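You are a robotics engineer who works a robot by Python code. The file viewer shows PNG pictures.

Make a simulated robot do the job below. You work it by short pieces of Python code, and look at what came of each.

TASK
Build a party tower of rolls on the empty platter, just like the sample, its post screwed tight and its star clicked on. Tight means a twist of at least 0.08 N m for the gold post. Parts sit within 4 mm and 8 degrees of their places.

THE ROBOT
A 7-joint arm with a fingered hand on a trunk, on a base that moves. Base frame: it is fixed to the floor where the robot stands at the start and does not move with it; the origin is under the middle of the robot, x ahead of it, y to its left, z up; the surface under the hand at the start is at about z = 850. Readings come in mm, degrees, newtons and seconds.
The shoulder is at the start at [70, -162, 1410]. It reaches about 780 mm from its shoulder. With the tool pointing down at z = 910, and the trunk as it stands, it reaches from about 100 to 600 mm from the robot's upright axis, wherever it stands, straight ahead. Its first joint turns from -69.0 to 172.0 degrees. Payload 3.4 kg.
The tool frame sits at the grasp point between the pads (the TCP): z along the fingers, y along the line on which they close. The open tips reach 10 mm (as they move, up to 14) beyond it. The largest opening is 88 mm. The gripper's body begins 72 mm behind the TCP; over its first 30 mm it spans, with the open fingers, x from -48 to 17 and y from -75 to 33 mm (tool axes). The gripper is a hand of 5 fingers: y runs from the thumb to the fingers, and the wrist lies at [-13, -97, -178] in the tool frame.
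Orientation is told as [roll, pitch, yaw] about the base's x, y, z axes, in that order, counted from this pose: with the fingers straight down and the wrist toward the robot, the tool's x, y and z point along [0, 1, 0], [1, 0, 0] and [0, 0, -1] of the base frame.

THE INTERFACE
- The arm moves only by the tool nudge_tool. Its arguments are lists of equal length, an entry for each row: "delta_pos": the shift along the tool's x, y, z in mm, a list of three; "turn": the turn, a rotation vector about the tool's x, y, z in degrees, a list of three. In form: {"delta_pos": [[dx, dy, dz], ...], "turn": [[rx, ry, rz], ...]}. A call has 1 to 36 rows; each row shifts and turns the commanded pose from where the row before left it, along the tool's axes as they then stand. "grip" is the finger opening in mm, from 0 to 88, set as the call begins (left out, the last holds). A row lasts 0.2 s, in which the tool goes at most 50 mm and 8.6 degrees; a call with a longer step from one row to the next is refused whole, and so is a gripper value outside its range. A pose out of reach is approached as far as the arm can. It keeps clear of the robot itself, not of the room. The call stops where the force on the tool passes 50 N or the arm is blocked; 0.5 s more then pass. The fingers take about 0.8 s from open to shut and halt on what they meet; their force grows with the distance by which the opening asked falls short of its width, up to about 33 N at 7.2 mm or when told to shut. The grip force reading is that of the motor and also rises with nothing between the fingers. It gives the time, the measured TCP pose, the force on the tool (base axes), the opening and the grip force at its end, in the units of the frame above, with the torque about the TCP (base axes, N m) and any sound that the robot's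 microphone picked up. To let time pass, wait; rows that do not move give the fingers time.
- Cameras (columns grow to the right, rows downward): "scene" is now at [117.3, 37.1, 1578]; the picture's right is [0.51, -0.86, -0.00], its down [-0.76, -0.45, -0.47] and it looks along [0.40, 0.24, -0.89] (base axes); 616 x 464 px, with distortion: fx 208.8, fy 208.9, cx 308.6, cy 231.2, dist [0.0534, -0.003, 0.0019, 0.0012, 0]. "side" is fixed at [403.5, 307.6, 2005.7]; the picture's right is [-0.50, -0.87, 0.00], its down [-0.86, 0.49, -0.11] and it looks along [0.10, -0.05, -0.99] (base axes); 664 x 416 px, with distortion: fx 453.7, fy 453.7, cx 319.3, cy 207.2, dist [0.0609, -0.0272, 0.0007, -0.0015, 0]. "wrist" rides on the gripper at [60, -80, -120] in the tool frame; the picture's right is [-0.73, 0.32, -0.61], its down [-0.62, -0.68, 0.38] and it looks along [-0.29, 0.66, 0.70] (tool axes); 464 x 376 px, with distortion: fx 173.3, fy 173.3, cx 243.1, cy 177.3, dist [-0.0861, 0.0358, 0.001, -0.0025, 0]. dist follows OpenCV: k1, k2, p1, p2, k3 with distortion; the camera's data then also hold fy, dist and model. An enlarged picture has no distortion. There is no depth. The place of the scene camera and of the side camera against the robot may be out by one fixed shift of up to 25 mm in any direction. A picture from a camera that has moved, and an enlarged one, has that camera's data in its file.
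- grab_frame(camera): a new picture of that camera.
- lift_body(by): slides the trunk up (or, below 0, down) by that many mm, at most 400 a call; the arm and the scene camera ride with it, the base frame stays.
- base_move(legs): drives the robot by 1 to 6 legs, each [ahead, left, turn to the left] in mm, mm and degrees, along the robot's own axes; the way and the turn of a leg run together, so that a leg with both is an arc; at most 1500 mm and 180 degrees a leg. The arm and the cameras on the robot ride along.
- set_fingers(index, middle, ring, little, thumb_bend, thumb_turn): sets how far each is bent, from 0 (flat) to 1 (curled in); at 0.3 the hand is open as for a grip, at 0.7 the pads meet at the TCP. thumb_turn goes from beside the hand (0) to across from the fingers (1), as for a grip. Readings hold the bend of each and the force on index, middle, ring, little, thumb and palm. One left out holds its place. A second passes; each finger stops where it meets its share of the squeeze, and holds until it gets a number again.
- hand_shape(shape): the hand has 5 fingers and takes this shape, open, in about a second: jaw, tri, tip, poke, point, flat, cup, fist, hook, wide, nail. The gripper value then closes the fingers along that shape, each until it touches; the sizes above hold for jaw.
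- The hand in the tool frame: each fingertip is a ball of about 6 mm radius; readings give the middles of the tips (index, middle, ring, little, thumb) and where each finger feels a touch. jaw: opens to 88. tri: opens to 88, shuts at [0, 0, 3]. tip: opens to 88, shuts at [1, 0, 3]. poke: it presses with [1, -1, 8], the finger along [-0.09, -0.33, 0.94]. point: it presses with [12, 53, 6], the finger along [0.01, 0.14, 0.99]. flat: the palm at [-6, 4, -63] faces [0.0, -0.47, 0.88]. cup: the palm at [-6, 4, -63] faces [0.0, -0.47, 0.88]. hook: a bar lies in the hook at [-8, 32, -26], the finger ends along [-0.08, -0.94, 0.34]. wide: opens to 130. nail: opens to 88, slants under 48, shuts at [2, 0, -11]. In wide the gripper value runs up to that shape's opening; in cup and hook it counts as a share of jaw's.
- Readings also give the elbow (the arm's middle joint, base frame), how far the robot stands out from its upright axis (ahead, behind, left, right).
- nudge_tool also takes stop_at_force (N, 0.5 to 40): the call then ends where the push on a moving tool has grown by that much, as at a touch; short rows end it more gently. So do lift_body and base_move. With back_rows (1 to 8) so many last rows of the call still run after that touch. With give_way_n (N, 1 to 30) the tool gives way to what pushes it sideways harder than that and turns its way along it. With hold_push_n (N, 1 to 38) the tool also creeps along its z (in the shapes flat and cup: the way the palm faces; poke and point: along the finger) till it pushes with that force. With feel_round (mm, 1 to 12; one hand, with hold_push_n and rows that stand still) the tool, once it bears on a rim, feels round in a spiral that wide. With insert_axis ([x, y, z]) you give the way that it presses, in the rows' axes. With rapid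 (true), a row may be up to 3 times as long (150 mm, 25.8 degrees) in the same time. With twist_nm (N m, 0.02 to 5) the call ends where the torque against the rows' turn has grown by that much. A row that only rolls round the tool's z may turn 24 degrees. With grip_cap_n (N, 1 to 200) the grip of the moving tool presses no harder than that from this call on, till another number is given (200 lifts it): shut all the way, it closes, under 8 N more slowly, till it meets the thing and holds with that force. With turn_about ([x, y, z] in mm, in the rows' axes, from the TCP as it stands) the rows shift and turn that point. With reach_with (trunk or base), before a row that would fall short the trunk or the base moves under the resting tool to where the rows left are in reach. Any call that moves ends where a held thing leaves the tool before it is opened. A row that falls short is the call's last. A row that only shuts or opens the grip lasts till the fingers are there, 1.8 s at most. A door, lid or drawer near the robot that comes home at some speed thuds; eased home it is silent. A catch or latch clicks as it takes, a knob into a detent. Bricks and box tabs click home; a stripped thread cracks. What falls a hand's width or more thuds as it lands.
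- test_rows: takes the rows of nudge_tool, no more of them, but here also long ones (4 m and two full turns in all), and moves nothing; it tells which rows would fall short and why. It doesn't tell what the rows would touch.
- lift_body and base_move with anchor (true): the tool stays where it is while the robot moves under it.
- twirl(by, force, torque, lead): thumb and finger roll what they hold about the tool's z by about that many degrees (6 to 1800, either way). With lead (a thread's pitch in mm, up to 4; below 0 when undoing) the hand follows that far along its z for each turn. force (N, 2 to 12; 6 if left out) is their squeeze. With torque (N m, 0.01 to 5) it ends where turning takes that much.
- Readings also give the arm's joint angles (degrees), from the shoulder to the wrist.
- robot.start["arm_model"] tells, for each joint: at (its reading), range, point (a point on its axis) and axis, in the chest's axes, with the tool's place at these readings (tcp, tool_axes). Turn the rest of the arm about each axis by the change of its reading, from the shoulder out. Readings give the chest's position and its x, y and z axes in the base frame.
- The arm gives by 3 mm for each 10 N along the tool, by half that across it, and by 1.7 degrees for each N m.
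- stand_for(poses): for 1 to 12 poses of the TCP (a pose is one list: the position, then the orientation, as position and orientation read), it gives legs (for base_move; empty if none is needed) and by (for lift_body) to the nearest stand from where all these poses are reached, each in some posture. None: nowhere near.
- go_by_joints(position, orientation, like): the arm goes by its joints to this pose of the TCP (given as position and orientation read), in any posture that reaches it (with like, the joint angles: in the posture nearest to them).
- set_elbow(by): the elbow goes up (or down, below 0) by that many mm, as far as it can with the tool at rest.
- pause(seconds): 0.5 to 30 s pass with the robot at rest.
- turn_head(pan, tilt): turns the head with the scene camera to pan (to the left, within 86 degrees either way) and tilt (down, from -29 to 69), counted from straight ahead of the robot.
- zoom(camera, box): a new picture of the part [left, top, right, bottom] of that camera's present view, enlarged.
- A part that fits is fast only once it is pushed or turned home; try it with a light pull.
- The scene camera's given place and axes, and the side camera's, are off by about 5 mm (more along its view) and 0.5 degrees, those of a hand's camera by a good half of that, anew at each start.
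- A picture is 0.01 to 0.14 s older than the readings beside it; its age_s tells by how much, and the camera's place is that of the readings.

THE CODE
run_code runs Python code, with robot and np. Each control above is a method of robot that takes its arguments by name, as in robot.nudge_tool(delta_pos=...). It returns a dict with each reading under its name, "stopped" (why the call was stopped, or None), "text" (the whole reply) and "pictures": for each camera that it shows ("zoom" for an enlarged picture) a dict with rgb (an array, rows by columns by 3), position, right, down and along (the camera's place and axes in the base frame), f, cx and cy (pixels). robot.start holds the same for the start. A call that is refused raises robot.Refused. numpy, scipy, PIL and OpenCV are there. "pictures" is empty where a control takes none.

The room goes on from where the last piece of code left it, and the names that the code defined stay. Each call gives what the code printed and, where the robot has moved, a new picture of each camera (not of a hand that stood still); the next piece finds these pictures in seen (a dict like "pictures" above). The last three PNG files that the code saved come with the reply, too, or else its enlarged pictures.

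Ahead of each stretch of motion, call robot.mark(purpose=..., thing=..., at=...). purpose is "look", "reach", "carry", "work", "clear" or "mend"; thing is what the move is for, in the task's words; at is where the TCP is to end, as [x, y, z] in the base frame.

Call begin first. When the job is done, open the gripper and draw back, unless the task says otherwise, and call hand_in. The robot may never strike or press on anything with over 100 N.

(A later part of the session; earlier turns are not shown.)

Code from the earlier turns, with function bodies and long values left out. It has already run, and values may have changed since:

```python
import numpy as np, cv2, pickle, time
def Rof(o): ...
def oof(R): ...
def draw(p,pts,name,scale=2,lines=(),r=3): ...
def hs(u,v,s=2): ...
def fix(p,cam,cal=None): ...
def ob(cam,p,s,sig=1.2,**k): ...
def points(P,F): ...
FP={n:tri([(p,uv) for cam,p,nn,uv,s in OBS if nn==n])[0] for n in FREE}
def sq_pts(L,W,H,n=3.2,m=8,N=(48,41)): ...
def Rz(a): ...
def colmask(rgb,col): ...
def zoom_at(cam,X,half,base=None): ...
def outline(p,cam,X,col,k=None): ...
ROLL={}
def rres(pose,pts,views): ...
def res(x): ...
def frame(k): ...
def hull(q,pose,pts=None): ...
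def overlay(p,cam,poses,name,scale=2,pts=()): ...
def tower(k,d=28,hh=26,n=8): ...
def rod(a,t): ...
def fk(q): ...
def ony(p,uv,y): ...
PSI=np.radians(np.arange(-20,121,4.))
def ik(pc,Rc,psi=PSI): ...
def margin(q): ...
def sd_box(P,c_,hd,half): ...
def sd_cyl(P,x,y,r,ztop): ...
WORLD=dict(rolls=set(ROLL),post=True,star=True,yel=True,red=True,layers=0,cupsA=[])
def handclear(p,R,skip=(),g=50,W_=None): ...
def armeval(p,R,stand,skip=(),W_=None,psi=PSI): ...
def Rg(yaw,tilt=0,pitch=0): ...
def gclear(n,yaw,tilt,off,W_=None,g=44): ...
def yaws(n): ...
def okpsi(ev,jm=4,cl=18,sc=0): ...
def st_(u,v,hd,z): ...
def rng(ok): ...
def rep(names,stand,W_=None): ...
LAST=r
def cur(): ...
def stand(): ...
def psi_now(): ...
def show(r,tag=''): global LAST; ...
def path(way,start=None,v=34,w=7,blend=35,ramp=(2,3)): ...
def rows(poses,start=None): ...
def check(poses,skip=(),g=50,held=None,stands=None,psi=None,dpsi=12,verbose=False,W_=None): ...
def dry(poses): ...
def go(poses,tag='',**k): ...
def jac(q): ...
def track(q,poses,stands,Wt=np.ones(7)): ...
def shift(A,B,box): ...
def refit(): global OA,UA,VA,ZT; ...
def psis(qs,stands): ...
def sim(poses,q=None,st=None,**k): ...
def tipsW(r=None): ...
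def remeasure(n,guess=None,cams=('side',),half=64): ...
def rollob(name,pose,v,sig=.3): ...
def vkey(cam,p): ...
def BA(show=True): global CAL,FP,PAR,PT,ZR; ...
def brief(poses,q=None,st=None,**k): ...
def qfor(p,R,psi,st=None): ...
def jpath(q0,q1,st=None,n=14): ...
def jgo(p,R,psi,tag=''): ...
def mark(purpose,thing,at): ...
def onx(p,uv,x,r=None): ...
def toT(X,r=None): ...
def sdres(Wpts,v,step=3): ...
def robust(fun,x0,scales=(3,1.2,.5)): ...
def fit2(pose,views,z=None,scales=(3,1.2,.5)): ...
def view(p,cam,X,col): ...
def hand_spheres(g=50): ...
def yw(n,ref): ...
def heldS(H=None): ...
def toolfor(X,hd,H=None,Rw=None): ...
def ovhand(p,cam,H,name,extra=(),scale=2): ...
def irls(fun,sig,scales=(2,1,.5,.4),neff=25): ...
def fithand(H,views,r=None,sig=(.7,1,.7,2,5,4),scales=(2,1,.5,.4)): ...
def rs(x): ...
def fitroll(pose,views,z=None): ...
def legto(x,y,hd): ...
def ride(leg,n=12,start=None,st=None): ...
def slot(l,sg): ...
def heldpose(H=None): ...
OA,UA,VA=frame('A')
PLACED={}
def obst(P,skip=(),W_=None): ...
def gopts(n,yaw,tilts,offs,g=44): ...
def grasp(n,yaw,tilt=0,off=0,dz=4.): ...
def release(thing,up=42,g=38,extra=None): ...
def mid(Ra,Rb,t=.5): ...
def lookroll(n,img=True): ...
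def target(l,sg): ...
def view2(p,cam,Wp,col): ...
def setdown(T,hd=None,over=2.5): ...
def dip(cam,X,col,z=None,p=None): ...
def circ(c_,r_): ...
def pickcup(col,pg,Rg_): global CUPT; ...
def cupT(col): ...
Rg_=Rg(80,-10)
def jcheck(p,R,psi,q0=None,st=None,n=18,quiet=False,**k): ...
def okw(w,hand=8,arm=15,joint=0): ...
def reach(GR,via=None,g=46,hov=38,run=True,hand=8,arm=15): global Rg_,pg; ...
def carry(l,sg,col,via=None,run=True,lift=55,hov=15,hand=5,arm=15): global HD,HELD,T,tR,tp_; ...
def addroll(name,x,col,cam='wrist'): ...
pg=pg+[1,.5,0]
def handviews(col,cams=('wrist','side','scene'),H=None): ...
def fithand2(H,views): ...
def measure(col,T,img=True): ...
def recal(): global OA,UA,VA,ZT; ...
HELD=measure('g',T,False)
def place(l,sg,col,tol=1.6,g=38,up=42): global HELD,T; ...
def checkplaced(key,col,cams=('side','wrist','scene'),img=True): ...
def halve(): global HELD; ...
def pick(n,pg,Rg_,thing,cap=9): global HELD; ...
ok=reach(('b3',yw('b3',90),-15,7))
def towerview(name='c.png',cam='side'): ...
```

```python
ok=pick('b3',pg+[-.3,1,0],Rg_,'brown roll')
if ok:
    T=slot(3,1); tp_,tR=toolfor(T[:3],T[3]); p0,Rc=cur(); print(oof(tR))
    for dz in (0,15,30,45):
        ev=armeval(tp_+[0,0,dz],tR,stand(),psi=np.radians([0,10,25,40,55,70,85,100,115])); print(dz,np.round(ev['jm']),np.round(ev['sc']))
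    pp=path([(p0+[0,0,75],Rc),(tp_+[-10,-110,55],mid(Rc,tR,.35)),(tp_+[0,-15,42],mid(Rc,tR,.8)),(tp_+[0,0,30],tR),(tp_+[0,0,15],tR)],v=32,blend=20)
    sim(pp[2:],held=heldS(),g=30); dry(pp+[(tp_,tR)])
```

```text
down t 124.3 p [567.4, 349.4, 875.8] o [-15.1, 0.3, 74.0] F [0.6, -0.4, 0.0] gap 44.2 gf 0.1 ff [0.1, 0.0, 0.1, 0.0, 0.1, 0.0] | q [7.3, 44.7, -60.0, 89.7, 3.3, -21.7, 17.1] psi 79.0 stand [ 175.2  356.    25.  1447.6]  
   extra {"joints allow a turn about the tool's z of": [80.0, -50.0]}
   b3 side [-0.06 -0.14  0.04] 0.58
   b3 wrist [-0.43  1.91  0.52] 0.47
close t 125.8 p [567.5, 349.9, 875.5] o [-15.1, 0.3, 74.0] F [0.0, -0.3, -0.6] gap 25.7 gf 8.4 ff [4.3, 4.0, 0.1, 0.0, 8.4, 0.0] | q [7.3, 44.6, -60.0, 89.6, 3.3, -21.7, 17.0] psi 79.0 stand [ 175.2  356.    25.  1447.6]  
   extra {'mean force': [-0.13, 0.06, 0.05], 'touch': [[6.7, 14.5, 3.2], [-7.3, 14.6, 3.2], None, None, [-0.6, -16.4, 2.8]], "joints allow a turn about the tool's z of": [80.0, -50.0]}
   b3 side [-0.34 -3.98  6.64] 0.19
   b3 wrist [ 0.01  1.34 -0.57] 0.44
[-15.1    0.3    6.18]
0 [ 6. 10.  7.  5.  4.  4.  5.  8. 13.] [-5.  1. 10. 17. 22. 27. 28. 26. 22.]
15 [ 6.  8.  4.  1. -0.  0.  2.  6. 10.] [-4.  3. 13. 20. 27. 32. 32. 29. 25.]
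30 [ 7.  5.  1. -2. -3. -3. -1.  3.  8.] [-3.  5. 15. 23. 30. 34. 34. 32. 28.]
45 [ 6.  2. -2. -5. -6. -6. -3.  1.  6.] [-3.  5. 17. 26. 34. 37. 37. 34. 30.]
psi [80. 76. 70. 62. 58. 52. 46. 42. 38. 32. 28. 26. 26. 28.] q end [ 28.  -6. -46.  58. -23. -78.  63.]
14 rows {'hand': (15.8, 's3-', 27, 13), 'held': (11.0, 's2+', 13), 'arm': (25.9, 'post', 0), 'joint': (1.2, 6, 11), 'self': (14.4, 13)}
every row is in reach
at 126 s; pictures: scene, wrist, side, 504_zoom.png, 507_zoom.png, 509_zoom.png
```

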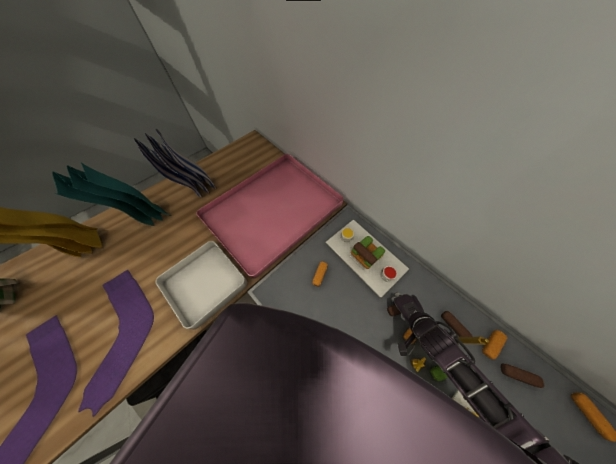

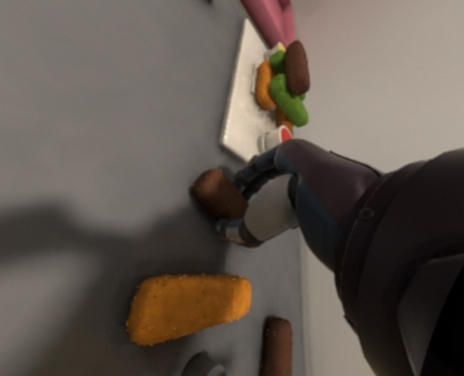

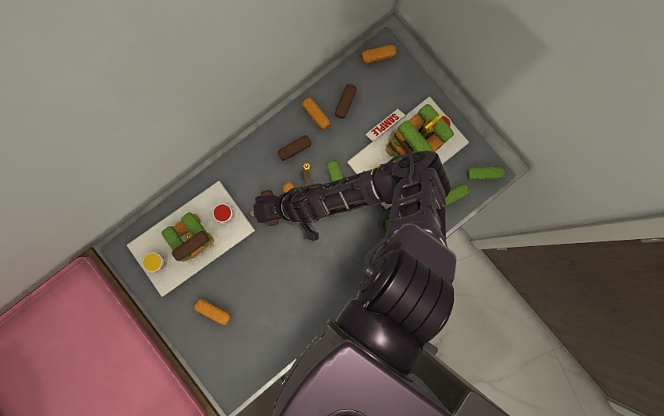

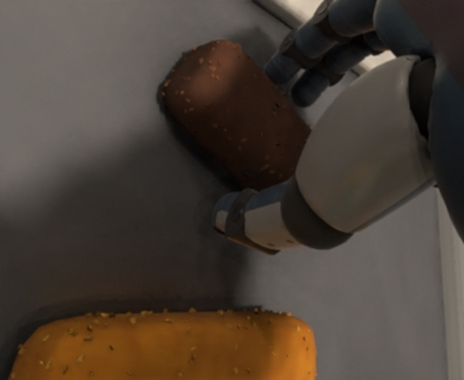

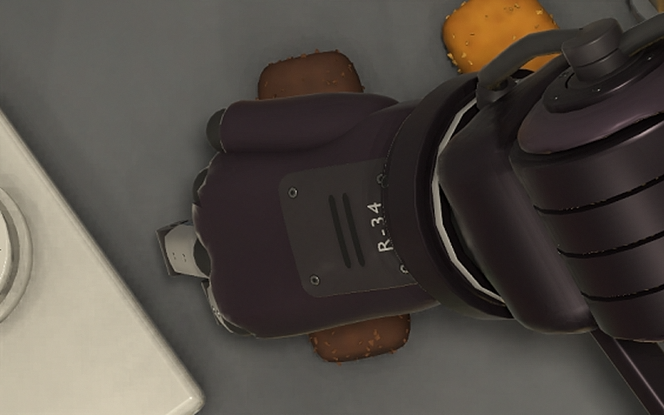

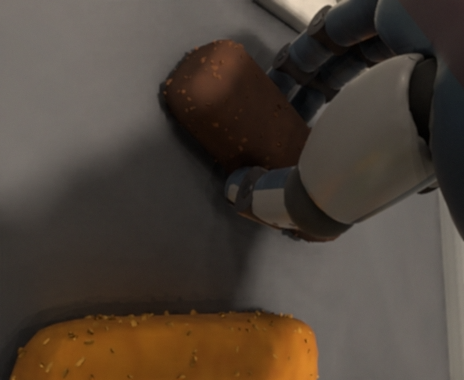

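```python
mark('carry','brown roll, layer 3',tp_); r=go(pp,'carry'); HELD=measure('b',T)
```

```text
carry t 130.2 p [637.0, 566.0, 953.0] o [-15.0, 0.3, 6.1] F [-0.8, 0.5, -0.5] gap 26.3 gf 8.9 ff [4.5, 4.2, 0.0, 0.0, 8.6, 0.0] | q [30.0, -4.7, -50.1, 57.7, -19.8, -78.7, 65.1] psi 34.0 stand [ 174.7  356.4   25.  1447.7]  
   extra {'touch': [[6.6, 15.1, 2.9], [-6.8, 15.3, 3.1], None, None, [-0.2, -16.6, 2.1]], "joints allow a turn about the tool's z of": [10.0, -110.0]}
  fit [ 0.23 -0.29 -0.57  0.19 -1.71  0.4 ] wrist off [-0.41 -1.33 -0.67] [('wrist', 0.72), ('side', 0.51)] 
  err u,v,z [ 2.01  0.5  15.43] angles [ 0.18 -1.81  0.31]
at 130 s; pictures: scene, wrist, side, a.png, b.png
```

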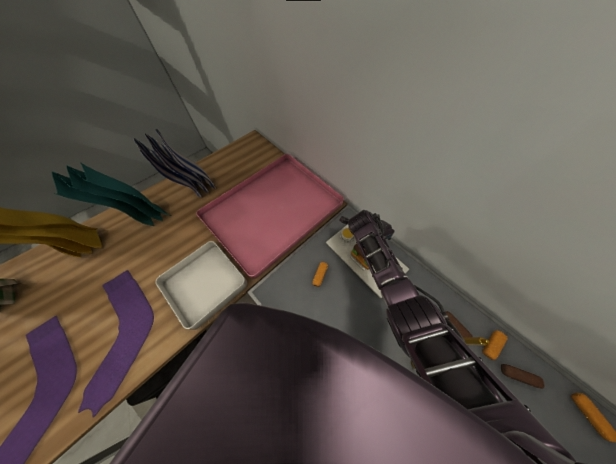

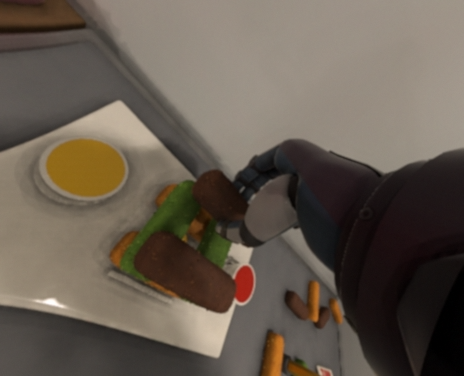

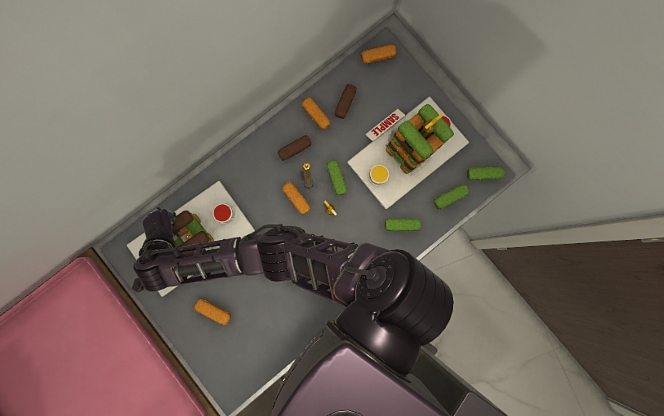

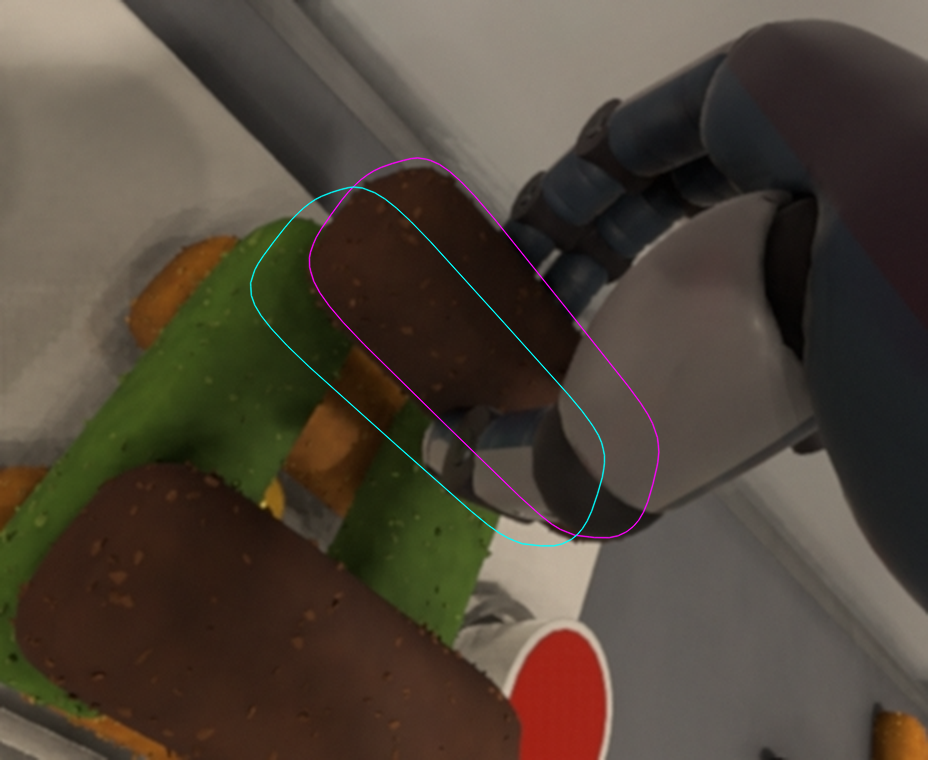

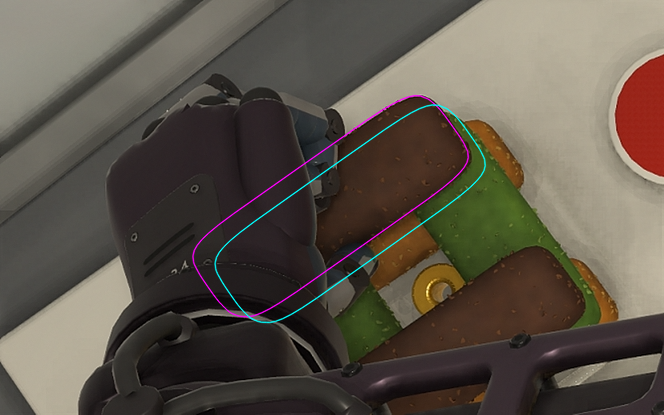

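```python
import inspect
print(cur(), stand())
```

```text
(array([637., 566., 953.]), array([[-0.1 ,  0.99,  0.02],
       [ 0.96,  0.11, -0.26],
       [-0.26, -0.01, -0.97]])) (174.7, 356.4, np.float64(24.99924025740066), 1447.7)
at 130 s; pictures: none, as the robot has not moved
```

```python
halve()
tp_,tR=toolfor(T[:3],T[3])
for up in (0,15,28,35,42):
    q1,ps1,w=brief([(tp_+[0,0,z],tR) for z in np.linspace(0,up,4)],g=38)
    print(up,np.round(q1,1),ps1,w['joint'])
mark('carry','brown roll, layer 3',tp_)
ok=place(3,1,'b',up=28)
print(ok)
```

```text
0 [ 31.1  -5.6 -52.8  52.4 -18.8 -76.2  68.2] 36.0 (4.8, 6, 0)
15 [ 30.1  -5.  -50.6  57.4 -19.9 -79.4  65.3] 34.0 (1.6, 6, 3)
28 [ 29.   -5.  -48.1  61.3 -21.5 -81.7  62.4] 29.999999999999996 (-0.5, 6, 3)
35 [ 28.4  -5.1 -46.6  63.2 -22.4 -82.8  60.8] 29.999999999999996 (-1.9, 6, 3)
42 [ 27.8  -5.4 -45.1  65.1 -23.5 -83.9  59.1] 28.0 (-2.9, 6, 3)
set t 131.9 p [635.8, 564.7, 938.9] o [-15.9, 0.3, 6.1] F [1.4, -0.8, 0.6] gap 26.9 gf 9.3 ff [4.5, 4.5, 0.2, 0.0, 8.8, 0.0] | q [33.8, -3.6, -59.9, 52.9, -12.7, -77.6, 71.7] psi 43.0 stand [ 174.9  356.3   25.  1447.2] STOP: stopped in row 5: the force on the tool changed by as much as was asked; the commanded pose now lies on the row's line, as far along as the tool got
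   extra {'touch': [[7.3, 14.8, 2.6], [-7.9, 14.6, 3.1], None, None, [-1.9, -15.9, 1.7]], "joints allow a turn about the tool's z of": [10.0, -100.0], 'stopped in row 5': "the force on the tool changed by as much as was asked; the commanded pose now lies on the row's line, as far along as the tool got"}
  fit [ 0.77  0.19  0.2  -0.98 -0.42 -0.55] wrist off [-0.85 -1.59  0.08] [('wrist', 0.84), ('side', 0.49)] 
  err u,v,z [0.45 0.04 1.61] angles [-0.91 -0.25 -0.41]
release t 134.1 p [635.7, 565.7, 967.3] o [-15.7, 0.5, 6.0] F [0.4, 0.2, -1.0] gap 37.5 gf 0.1 ff [0.0, 0.1, 0.1, 0.0, 0.1, 0.0] | q [26.8, -7.0, -42.5, 61.7, -26.3, -80.5, 58.8] psi 23.0 stand [ 174.7  356.3   25.  1447.3]  
   extra {"joints allow a turn about the tool's z of": [0.0, -110.0]}
  placed s3+ side [-0.01  0.38 -0.01 -0.53] 0.46 159
  placed s3+ wrist [-1.43 -0.49 -0.06  0.3 ] 0.75 174
True
at 134 s; pictures: scene, wrist, side, a.png, b.png
```

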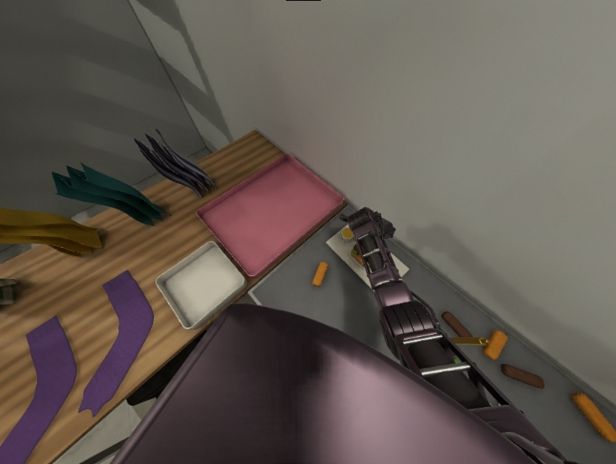

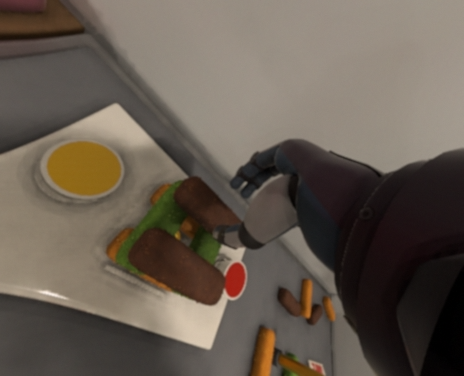

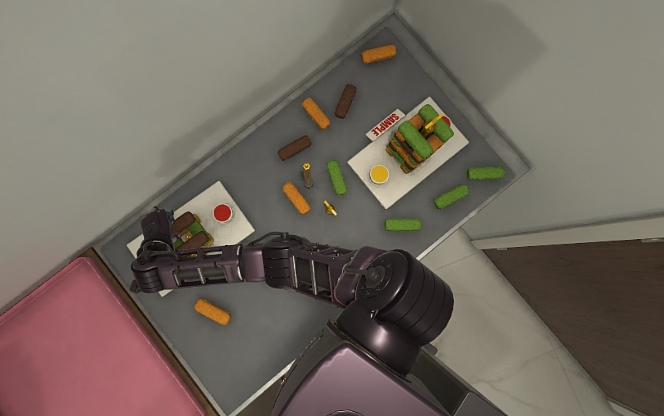

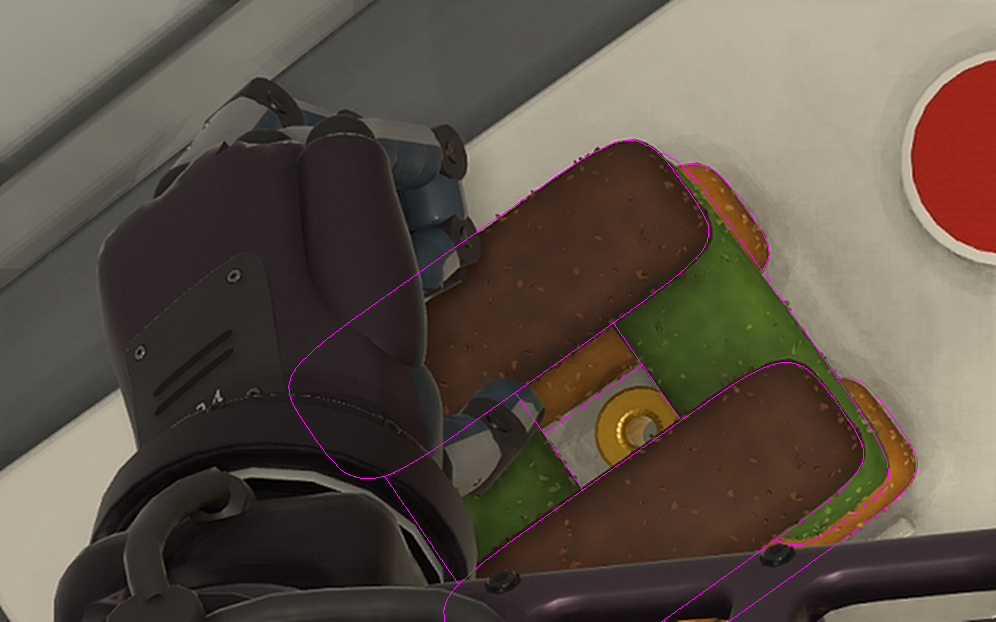

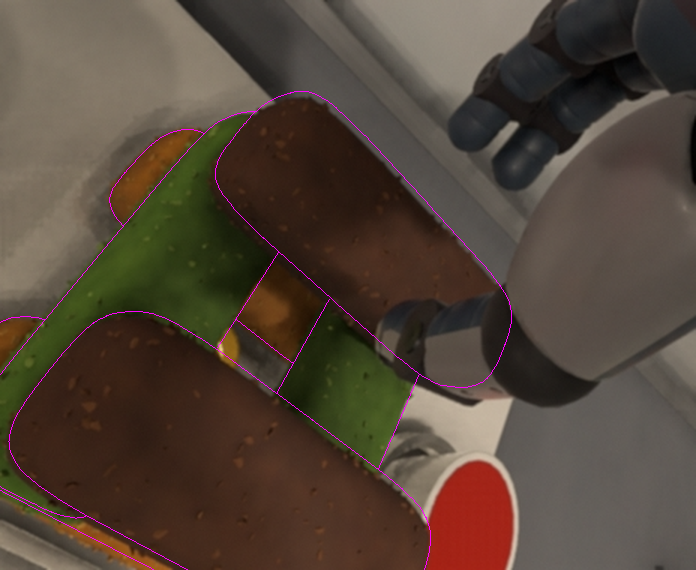

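```python
for off in (0,4,7,10):
    print(off,[(t_,)+tuple(gclear('o5',yw('o5',90),t_,off,None,42)) for t_ in (-15,-20,-25,-30,-35)])
GR=('o5',yw('o5',90),-25,7)
pg,Rg_=grasp(*GR); print(pg,oof(Rg_)); print(handclear(pg,Rg_,('o5',),42)[:4])
for z in (0,20,40,60,80,120,160): print(z,handclear(pg+[0,0,z],Rg_,('o5',),42)[:3])
reach(GR,g=42,run=False)
```

```text
0 [(-15, -14.1, 'post', 2), (-20, -4.9, 'post', 2), (-25, 4.2, 'post', 2), (-30, 6.7, 'post', 26), (-35, 5.6, 'star', 24)]
4 [(-15, -10.2, 'post', 2), (-20, -0.9, 'post', 2), (-25, 8.2, 'post', 2), (-30, 8.2, 'star', 24), (-35, 3.4, 'star', 24)]
7 [(-15, -7.2, 'post', 2), (-20, 2.0, 'post', 2), (-25, 11.2, 'post', 2), (-30, 6.6, 'star', 24), (-35, 2.1, 'star', 24)]
10 [(-15, -4.3, 'post', 2), (-20, 5.0, 'post', 2), (-25, 9.7, 'star', 24), (-30, 5.3, 'star', 24), (-35, 1.3, 'star', 24)]
[555.6  276.06 875.77] [-25.     0.    97.08]
[(11.2, 'post', 2), (11.3, 'star', 24), (39.1, 'table', 21), (52.9, 'g1', 25)]
0 [(11.2, 'post', 2), (11.3, 'star', 24), (39.1, 'table', 21)]
20 [(11.2, 'post', 2), (21.7, 'star', 25), (59.1, 'table', 21)]
40 [(11.2, 'post', 2), (32.7, 'star', 26), (70.6, 'g1', 26)]
60 [(11.2, 'post', 2), (43.4, 'star', 26), (82.2, 'g1', 27)]
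80 [(11.2, 'post', 2), (54.9, 'star', 27), (94.9, 'g1', 27)]
120 [(11.2, 'post', 2), (85.5, 'star', 27), (99.0, 'table', 17)]
160 [(11.7, 'post', 26), (99.0, 'table', 17), (121.4, 'star', 27)]
16 rows [  3.  62. -64.  97. -19.  -4.  23.] 102.0 {'hand': (11.2, 'post', 2, 13), 'arm': (30.1, 'post', 12), 'joint': (0.5, 6, 1), 'self': (19.0, 0)}
[  1.  55. -60.  86. -22.   2.  21.] 98.0 {'hand': (11.2, 'post', 2, 0), 'arm': (39.9, 'post', 0), 'joint': (-15.0, 5, 3), 'self': (107.5, 3)}
at 134 s; pictures: none, as the robot has not moved
```

```python
am=robot.start['arm_model']; print(am)
ev=armeval(pg,Rg_,stand(),('o5',))
for i in range(0,len(PSI),2): print(round(np.degrees(PSI[i])),np.round(ev['q'][i]),round(ev['jm'][i]),round(ev['cl'][i]),ev['cw'][i],round(ev['sc'][i]))
```

```text
{'at': [12.84, 17.74, -21.53, 108.29, 6.32, -79.32, 25.79], 'range': [[-66.0, 170.0], [-23.0, 147.0], [-147.0, 147.0], [2.0, 144.0], [-164.0, 164.0], [-81.0, 81.0], [-172.0, 172.0]], 'point': [[69.5, -93.3, 0.1], [69.5, -159.9, 0.2], [89.1, -188.2, -85.8], [161.6, -244.4, -283.7], [244.0, -213.8, -275.9], [389.2, -137.8, -207.7], [422.3, -137.9, -251.6]], 'axis': [[0.0, -1.0, 0.0013], [-0.9749, -0.0003, -0.2227], [0.2121, -0.3059, -0.9282], [0.2947, -0.8855, 0.3591], [0.8181, 0.428, 0.384], [0.3473, -0.9, 0.2633], [0.602, -0.0013, -0.7985]], 'slides': [False, False, False, False, False, False, False], 'tcp': [486.2, -125.5, -385.5], 'tool_axes': [[0.0001, 1.0, -0.0015], [1.0, -0.0001, 0.0003], [0.0003, -0.0015, -1.0]]}
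-20 [  -6.  -10.   47.   86.   43.  -79. -139.] 2 40 post 27
-12 [ -10.   -6.   40.   86.   47.  -75. -134.] 6 40 post 19
-4 [ -13.   -2.   34.   86.   51.  -70. -130.] 11 40 post 16
4 [ -16.    2.   28.   86.   55.  -66. -127.] 15 40 post 25
12 [ -18.    7.   22.   86.   59.  -61. -123.] 20 40 post 38
20 [ -19.   11.   16.   86.   63.  -56. -120.] 25 40 post 45
28 [ -20.   16.   10.   86.   66.  -50. -117.] 31 40 post 50
36 [ -21.   21.    4.   86.   70.  -45. -114.] 36 40 post 55
44 [ -21.   26.   -2.   86.   73.  -39. -111.] 42 40 post 61
52 [ -21.   31.   -9.   86.   77.  -34. -108.] 45 40 post 68
60 [ -19.   36.  -16.   86.   80.  -28. -106.] 47 40 post 75
68 [ -17.   41.  -23.   86.   84.  -22. -104.] 49 40 post 82
76 [ -14.   45.  -32.   86.   88.  -16. -103.] 52 40 post 89
84 [  -9.   49.  -41.   86.   94.  -10. -103.] 57 40 post 96
92 [  -4.   53.  -52.   86.  108.   -5. -112.] 56 40 post 103
100 [   4.   56.  -64.   86. -136.   -2.  137.] 28 40 post 109
108 [ 12.  57. -78.  86. -99.  -8. 105.] 58 40 post 115
116 [ 22.  58. -92.  86. -91. -13. 103.] 55 40 post 120
at 134 s; pictures: none, as the robot has not moved
```

```python
def brief(poses,q=None,st=None,**k):
    import io,contextlib
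    with contextlib.redirect_stdout(io.StringIO()):
        q=LAST['joint angles'] if q is None else q; ss=st if isinstance(st,list) else [st or stand()]*len(poses); qs=track(q,poses,ss); ps=psis(qs,ss); w=check(poses,stands=ss,psi=ps,**k)
    mg=margin(qs); i,j=np.unravel_index(mg.argmin(),mg.shape); w['joint']=(round(float(mg[i,j]),1),int(j)+1,int(i))
    return qs[-1],ps[-1],w
Wp=dict(WORLD); Wp.update(rolls=set(),post=False,layers=8)
for z in (1090,1190,1290):
    for yaw in (-30,0,30,60,90,120):
        ev=armeval(np.r_[OA[:2],z],Rg(yaw,0),stand(),(),Wp)
        if ev is None: print(z,yaw,'far'); continue
        print(z,yaw,'joints',rng(ev['jm']>3),'clear',rng(ev['cl']>15),'self',rng(ev['sc']>0))
```

```text
1090 -30 joints - clear -20..119 self 12..119
1090 0 joints - clear -20..119 self -4..119
1090 30 joints 88..119 clear -20..119 self -12..119
1090 60 joints 36..119 clear -20..119 self -16..119
1090 90 joints 36..119 clear -20..119 self -16..119
1090 120 joints 52..119 clear -20..119 self -16..119
1190 -30 joints - clear -20..119 self 20..119
1190 0 joints - clear -20..119 self 12..119
1190 30 joints 104..119 clear -20..119 self 0..119
1190 60 joints 68..119 clear -20..119 self -8..119
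1190 90 joints 56..119 clear -20..119 self -8..119
1190 120 joints 64..119 clear -20..119 self -12..119
1290 -30 joints - clear -20..119 self 24..119
1290 0 joints - clear -20..119 self 20..119
1290 30 joints 112..119 clear -20..119 self 8..119
1290 60 joints 80..119 clear -20..119 self 0..119
1290 90 joints 68..119 clear -20..119 self -12..119
1290 120 joints 72..119 clear -20..119 self -20..119
at 134 s; pictures: none, as the robot has not moved
```

```python
def heldnom(n,pg,Rg_):
    x=ROLL[n]; Q=Rg_.T@Rz(x[3])
    if Q[0,0]<0: Q=Q@Rz(180)
    return (Rg_.T@(x[:3]-pg),Q)
def simcycle(GR,l,sg,via1=None,via2=None,g=46,hov=38,lift=55,up=42,q=None,st=None,start=None,verbose=True):
    global HELD
    n=GR[0]; pg,Rg_=grasp(*GR); p0,Rc=start or cur(); q=LAST['joint angles'] if q is None else q
    if via1 is None: via1=[(np.r_[(p0[:2]+pg[:2])/2,max(p0[2]+10,pg[2]+hov+45)],mid(Rc,Rg_))]
    pp=path(via1+[(pg+[0,0,hov+22],Rg_),(pg+[0,0,hov],Rg_)],start=(p0,Rc),v=38,w=7.5,blend=40); q1,ps,w=brief(pp,q,st,g=g,dpsi=10); print('reach',len(pp),np.round(q1),round(ps),w)
    q2,ps,w=brief([(pg+[0,0,z_],Rg_) for z_ in(30,20,10,0)],q1,st,skip=(n,),g=g,dpsi=8); print('down ',np.round(q2),round(ps),w)
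    H0=HELD; HELD=heldnom(n,pg,Rg_); T=slot(l,sg); HD=T[3] if l%2==1 else T[3]+180; tp_,tR=toolfor(T[:3],HD)
    if via2 is None: via2=[(np.r_[pg[:2]*.35+tp_[:2]*.65,tp_[2]+70],mid(Rg_,tR,.7))]
    elif callable(via2): via2=via2(pg,Rg_,tp_,tR)
    pp=path([(pg+[0,0,lift],Rg_)]+via2+[(tp_+[0,0,50],tR),(tp_+[0,0,15],tR)],start=(pg,Rg_),v=36,w=7.5,blend=28)
    q3,ps,w=brief(pp[2:],q2,st,held=heldS(),g=30,skip=(n,),dpsi=10); print('carry',len(pp),np.round(q3),round(ps),w)
    q4,ps,w=brief([(tp_+[0,0,z_],tR) for z_ in (8,0,15,30,up)],q3,st,g=38,skip=(n,),dpsi=8); print('place',np.round(tp_),np.round(oof(tR)),np.round(q4),round(ps),w)
    HELD=H0; return q4,(tp_+[0,0,up],tR)
p0,Rc=cur()
qq,ee=simcycle(GR,4,-1,g=42)
```

```text
reach 16 [  3.  62. -64.  97. -19.  -4.  23.] 102 {'hand': (11.2, 'post', 2, 13), 'arm': (30.1, 'post', 12), 'joint': (0.4, 6, 0), 'self': (19.0, 0)}
down  [  1.  55. -60.  86. -22.   2.  21.] 98 {'hand': (11.2, 'post', 2, 0), 'arm': (39.9, 'post', 0), 'joint': (49.5, 4, 0), 'self': (107.5, 3)}
carry 13 [ 45.  34. -91.  94.  15. -33.  12.] 86 {'hand': (8.7, 'post', 1, 1), 'held': (11.0, 's3+', 10), 'arm': (19.0, 'post', 1), 'joint': (28.5, 4, 5), 'self': (88.1, 10)}
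place [604. 526. 962.] [-25.   0.  96.] [ 48.  36. -91. 100.  17. -37.  12.] 86 {'hand': (6.8, 's3-', 19, 1), 'arm': (70.5, 'post', 1), 'joint': (44.2, 4, 4), 'self': (86.2, 1)}
at 134 s; pictures: none, as the robot has not moved
```

```python
S=hand_spheres(42); c2=S[2,:3]@Rg_.T+pg; print(c2, FP['post'] if 'post' in FP else '')
away=c2[:2]-np.array([580.6,230.8]); away/=np.linalg.norm(away); print(away)
hovp=pg+np.r_[away*10,42]
p0,Rc=cur()
pp=path([(np.r_[(p0[:2]+pg[:2])/2+[-15,0],985],mid(Rc,Rg_,.6)),(pg+np.r_[away*22,70],Rg_),(hovp,Rg_)],v=38,w=7.5,blend=40)
q1,ps1,w1=brief(pp,g=42,dpsi=10); print(len(pp),np.round(q1),ps1,w1)
if okw(w1,15,15) and dry(pp+[(pg,Rg_)]):
    mark('reach','orange roll',pg); r=go(pp,'hover',grip=42); o=lookroll('o5')
```

```text
[528.97 230.43 979.99] 
[-1.   -0.01]
16 [  1.  62. -63.  99. -22.  -5.  26.] 102.0 {'hand': (13.3, 's3+', 19, 1), 'arm': (48.0, 'post', 15), 'joint': (0.4, 6, 0), 'self': (18.5, 0)}
at 134 s; pictures: none, as the robot has not moved
```

```python
print(brief(pp[3:],track(LAST['joint angles'],pp[:3],[stand()]*3)[-1],g=42,dpsi=10)[2])
if dry(pp+[(pg,Rg_)]):
    mark('reach','orange roll',pg); r=go(pp,'hover',grip=42); o=lookroll('o5')
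```

```text
{'hand': (16.8, 's3+', 19, 0), 'arm': (48.0, 'post', 12), 'joint': (3.1, 6, 0), 'self': (52.0, 0)}
every row is in reach
hover t 138.2 p [545.7, 276.2, 917.3] o [-25.1, -0.1, 97.0] F [-0.1, -0.3, 1.1] gap 41.0 gf 0.1 ff [0.0, 0.1, 0.0, 0.0, 0.0, 0.0] | q [-0.3, 61.6, -60.3, 99.2, -13.5, -5.6, 15.7] psi 101.0 stand [ 174.7  355.1   25.  1448.9]  
   extra {"joints allow a turn about the tool's z of": [70.0, -50.0]}
   o5 side [-0.14 -0.04  0.14] 0.67
   o5 wrist [ 0.11  1.3  -0.18] 0.67
at 138 s; pictures: scene, wrist, side, a.png, b.png
```

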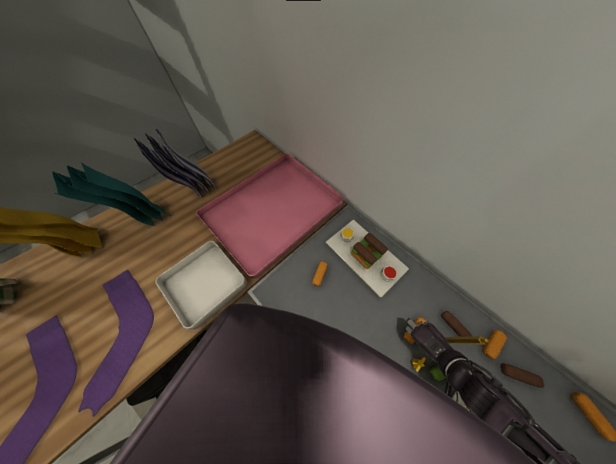

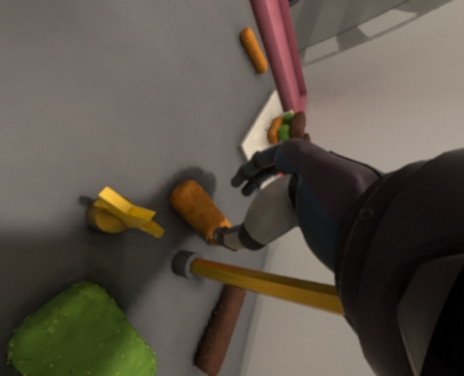

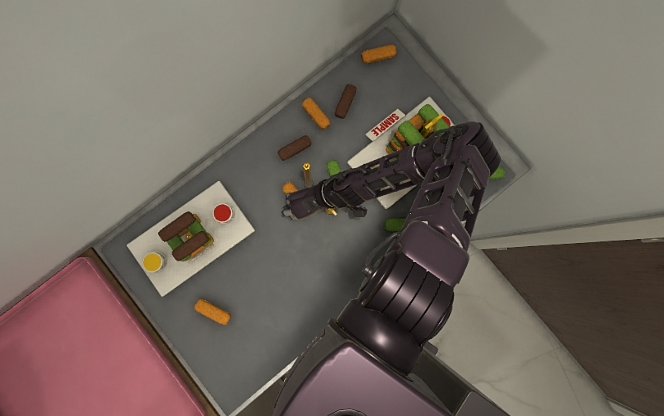

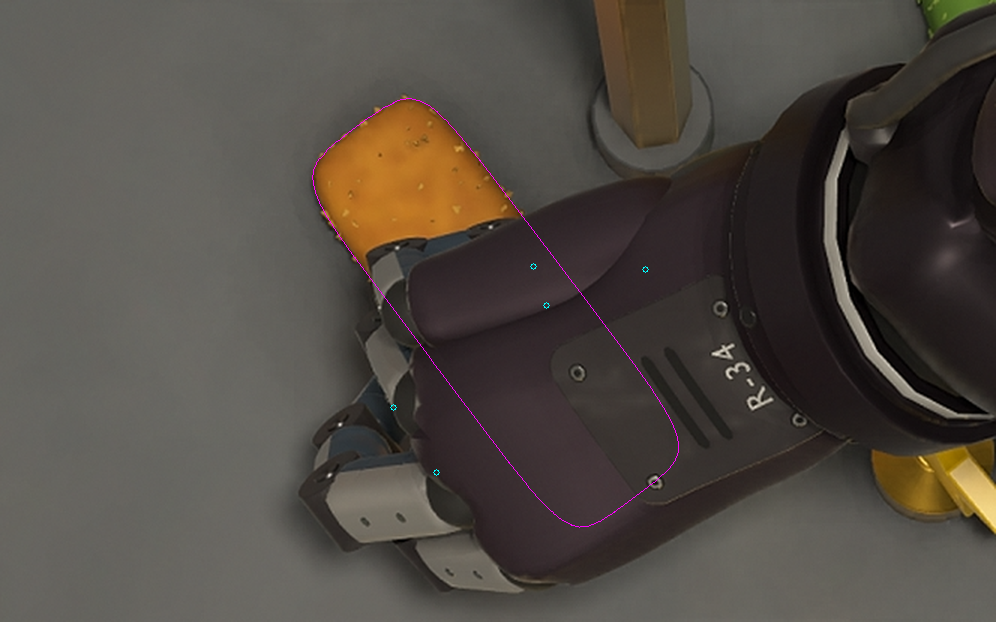

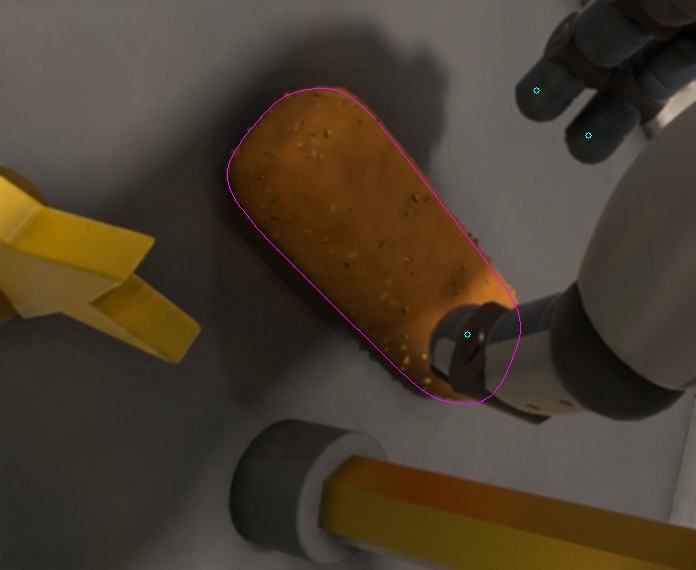

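```python
p=zoom_at('side',np.array([545,215,1000.]),110)
p0,Rc=cur(); S=hand_spheres(42); C=S[:,:3]@Rc.T+p0
pts=[]
for c,r_ in zip(C,S[:,3]):
    a=np.linspace(0,2*np.pi,60); pts+=list(c+np.c_[np.cos(a),np.sin(a),0*a]*r_)
pts+=[np.array([580.6,230.8,z]) for z in range(880,1100,10)]
draw(fix(p,'side'),np.array(pts),'a.png',1.5)
print(handclear(p0,Rc,('o5',),42)[:3])
```

```text
[(20.3, 'post', 27), (25.4, 'star', 26), (69.9, 'g1', 26)]
at 138 s; pictures: a.png
```

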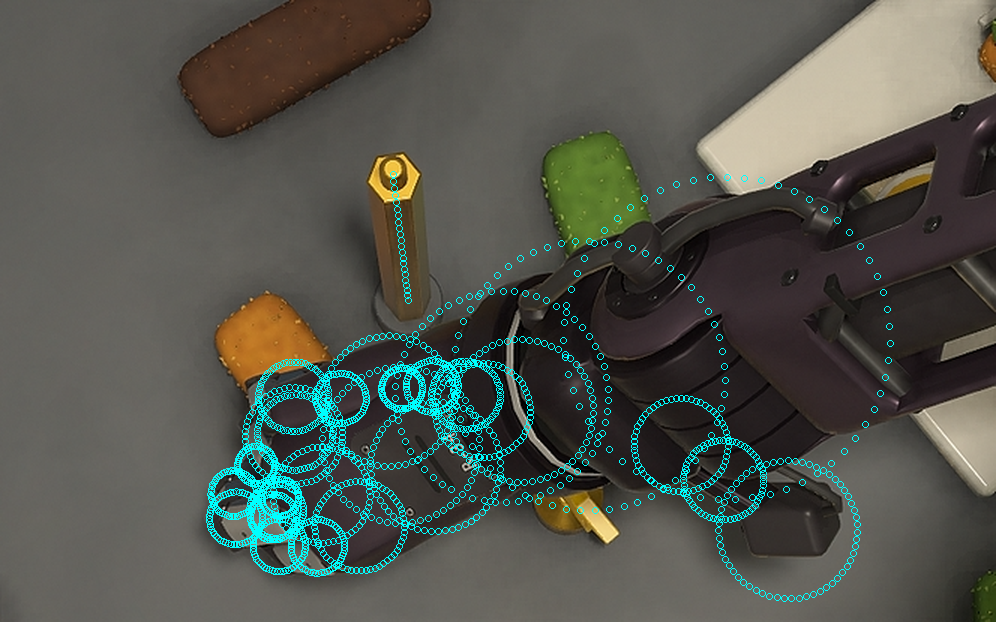

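```python
ok=pick('o5',pg,Rg_,'orange roll'); print(ok)
if ok:
    T=slot(4,-1); tp_,tR=toolfor(T[:3],T[3]+180); p0,Rc=cur()
    print(np.round(tp_),oof(tR),HELD[0])
    pp=path([(p0+[-3,3,45],Rc),(np.r_[p0[:2]+[-5,60],tp_[2]+15],Rc),(np.r_[p0[:2]*.3+tp_[:2]*.7,tp_[2]+60],tR),(tp_+[0,0,45],tR),(tp_+[0,0,15],tR)],v=36,w=7.5,blend=25)
    q1,ps1,w=brief(pp[1:],held=heldS(),g=30,dpsi=10); print(len(pp),np.round(q1),ps1,w)
```

```text
down t 140.5 p [556.6, 274.8, 874.9] o [-25.1, -0.1, 97.0] F [1.0, 0.4, 0.0] gap 41.0 gf 0.1 ff [0.1, 0.0, 0.0, 0.0, 0.0, 0.0] | q [0.8, 54.5, -59.7, 86.2, -14.8, 1.3, 14.0] psi 97.0 stand [ 174.8  355.3   25.  1448.9]  
   extra {"joints allow a turn about the tool's z of": [70.0, -50.0]}
   o5 side [-0.15  0.1  -0.12] 0.65
   o5 wrist [-0.24  2.48 -0.73] 0.58
close t 142.1 p [556.5, 274.6, 874.9] o [-25.1, -0.1, 97.0] F [0.2, 0.1, 0.0] gap 26.6 gf 8.3 ff [3.9, 3.9, 0.1, 0.0, 8.2, 0.0] | q [0.8, 54.5, -59.7, 86.2, -14.8, 1.3, 14.0] psi 97.0 stand [ 174.7  355.3   25.  1448.9]  
   extra {'mean force': [-0.03, 0.1, 0.14], 'touch': [[7.0, 14.7, 3.7], [-6.9, 14.3, 3.1], None, None, [0.3, -16.4, 2.0]], "joints allow a turn about the tool's z of": [70.0, -50.0]}
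   o5 side [ 0.04 -2.36 -0.39] 0.65
   o5 wrist [ 0.09 -0.36 -2.82] 0.52
True
[604. 527. 961.] [-25.1   -0.1   98.12] [-4.34 -1.3   5.49]
13 [ 42.  34. -86.  93.  19. -32.   2.] 82.0 {'hand': (12.7, 'post', 2, 0), 'held': (11.0, 's3+', 11), 'arm': (31.1, 'post', 2), 'joint': (29.7, 4, 4), 'self': (87.6, 11)}
at 142 s; pictures: scene, wrist, side, 546_zoom.png, 549_zoom.png, 551_zoom.png
```

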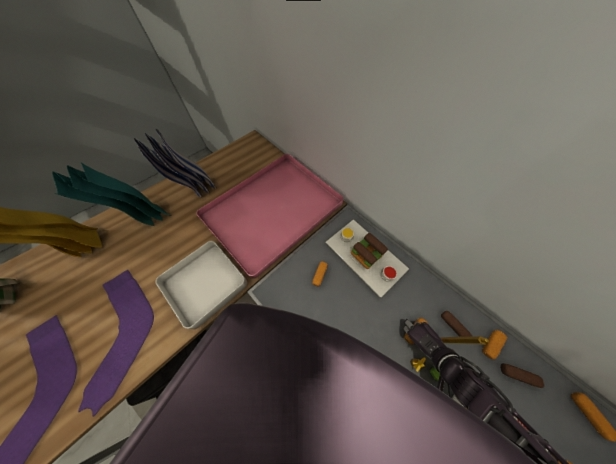

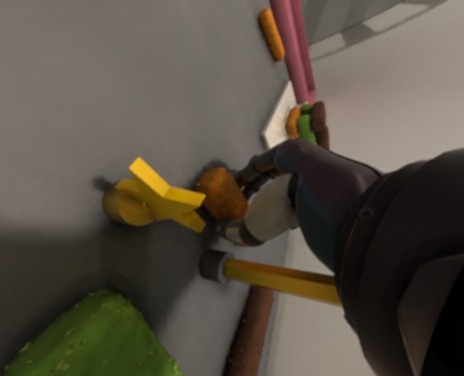

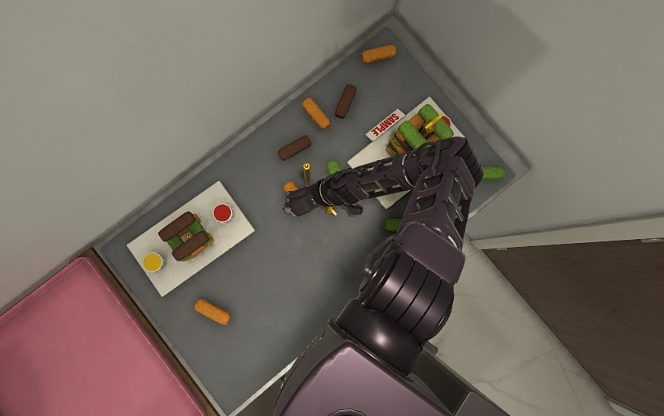

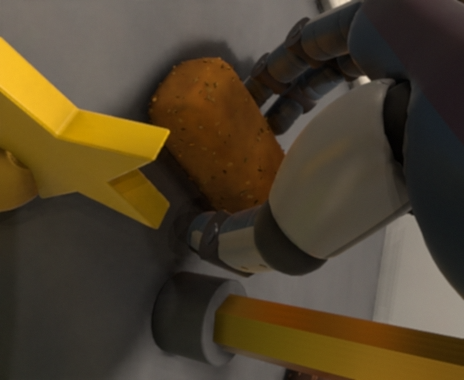

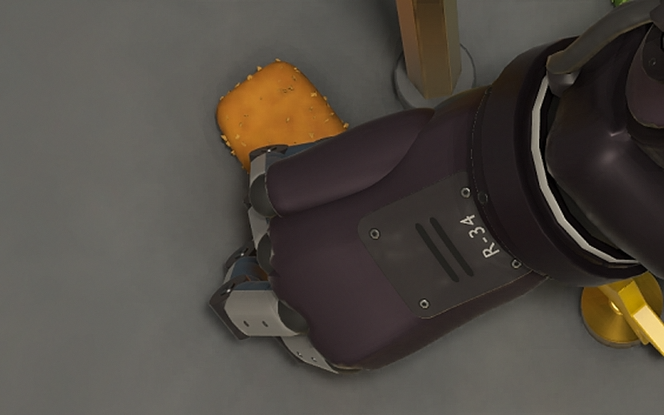

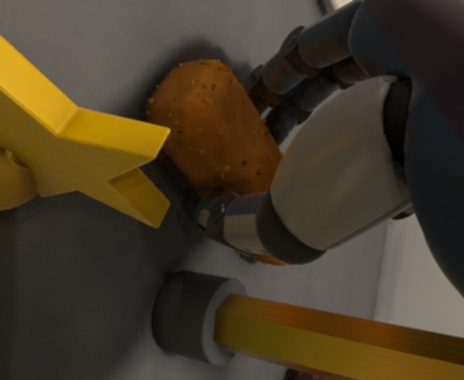

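```python
if okw(w,8,15) and dry(pp+[(tp_,tR)]):
    mark('carry','orange roll, layer 4',tp_); r=go(pp,'carry'); HELD=measure('o',T)
```

```text
every row is in reach
carry t 145.9 p [601.7, 527.3, 974.6] o [-25.2, 0.1, 98.2] F [0.7, 0.2, 0.4] gap 26.3 gf 9.3 ff [4.0, 4.0, 0.0, 0.0, 7.8, 0.0] | q [41.3, 33.8, -85.4, 93.6, 18.5, -33.0, 2.6] psi 80.0 stand [ 176.2  354.4   25.  1446.6]  
   extra {'touch': [[7.8, 15.1, 2.7], [-8.1, 15.4, 3.3], None, None, [0.1, -15.7, 1.6]], "joints allow a turn about the tool's z of": [110.0, -40.0]}
  fit [-1.25  1.    0.04 -0.07  0.43  1.75] wrist off [-1.43  0.14  0.07] [('wrist', 0.64), ('side', 0.55), ('scene', 0.74)] 
  err u,v,z [-1.32 -0.31 13.36] angles [0.13 0.54 1.83]
at 146 s; pictures: scene, wrist, side, a.png, b.png, c.png
```

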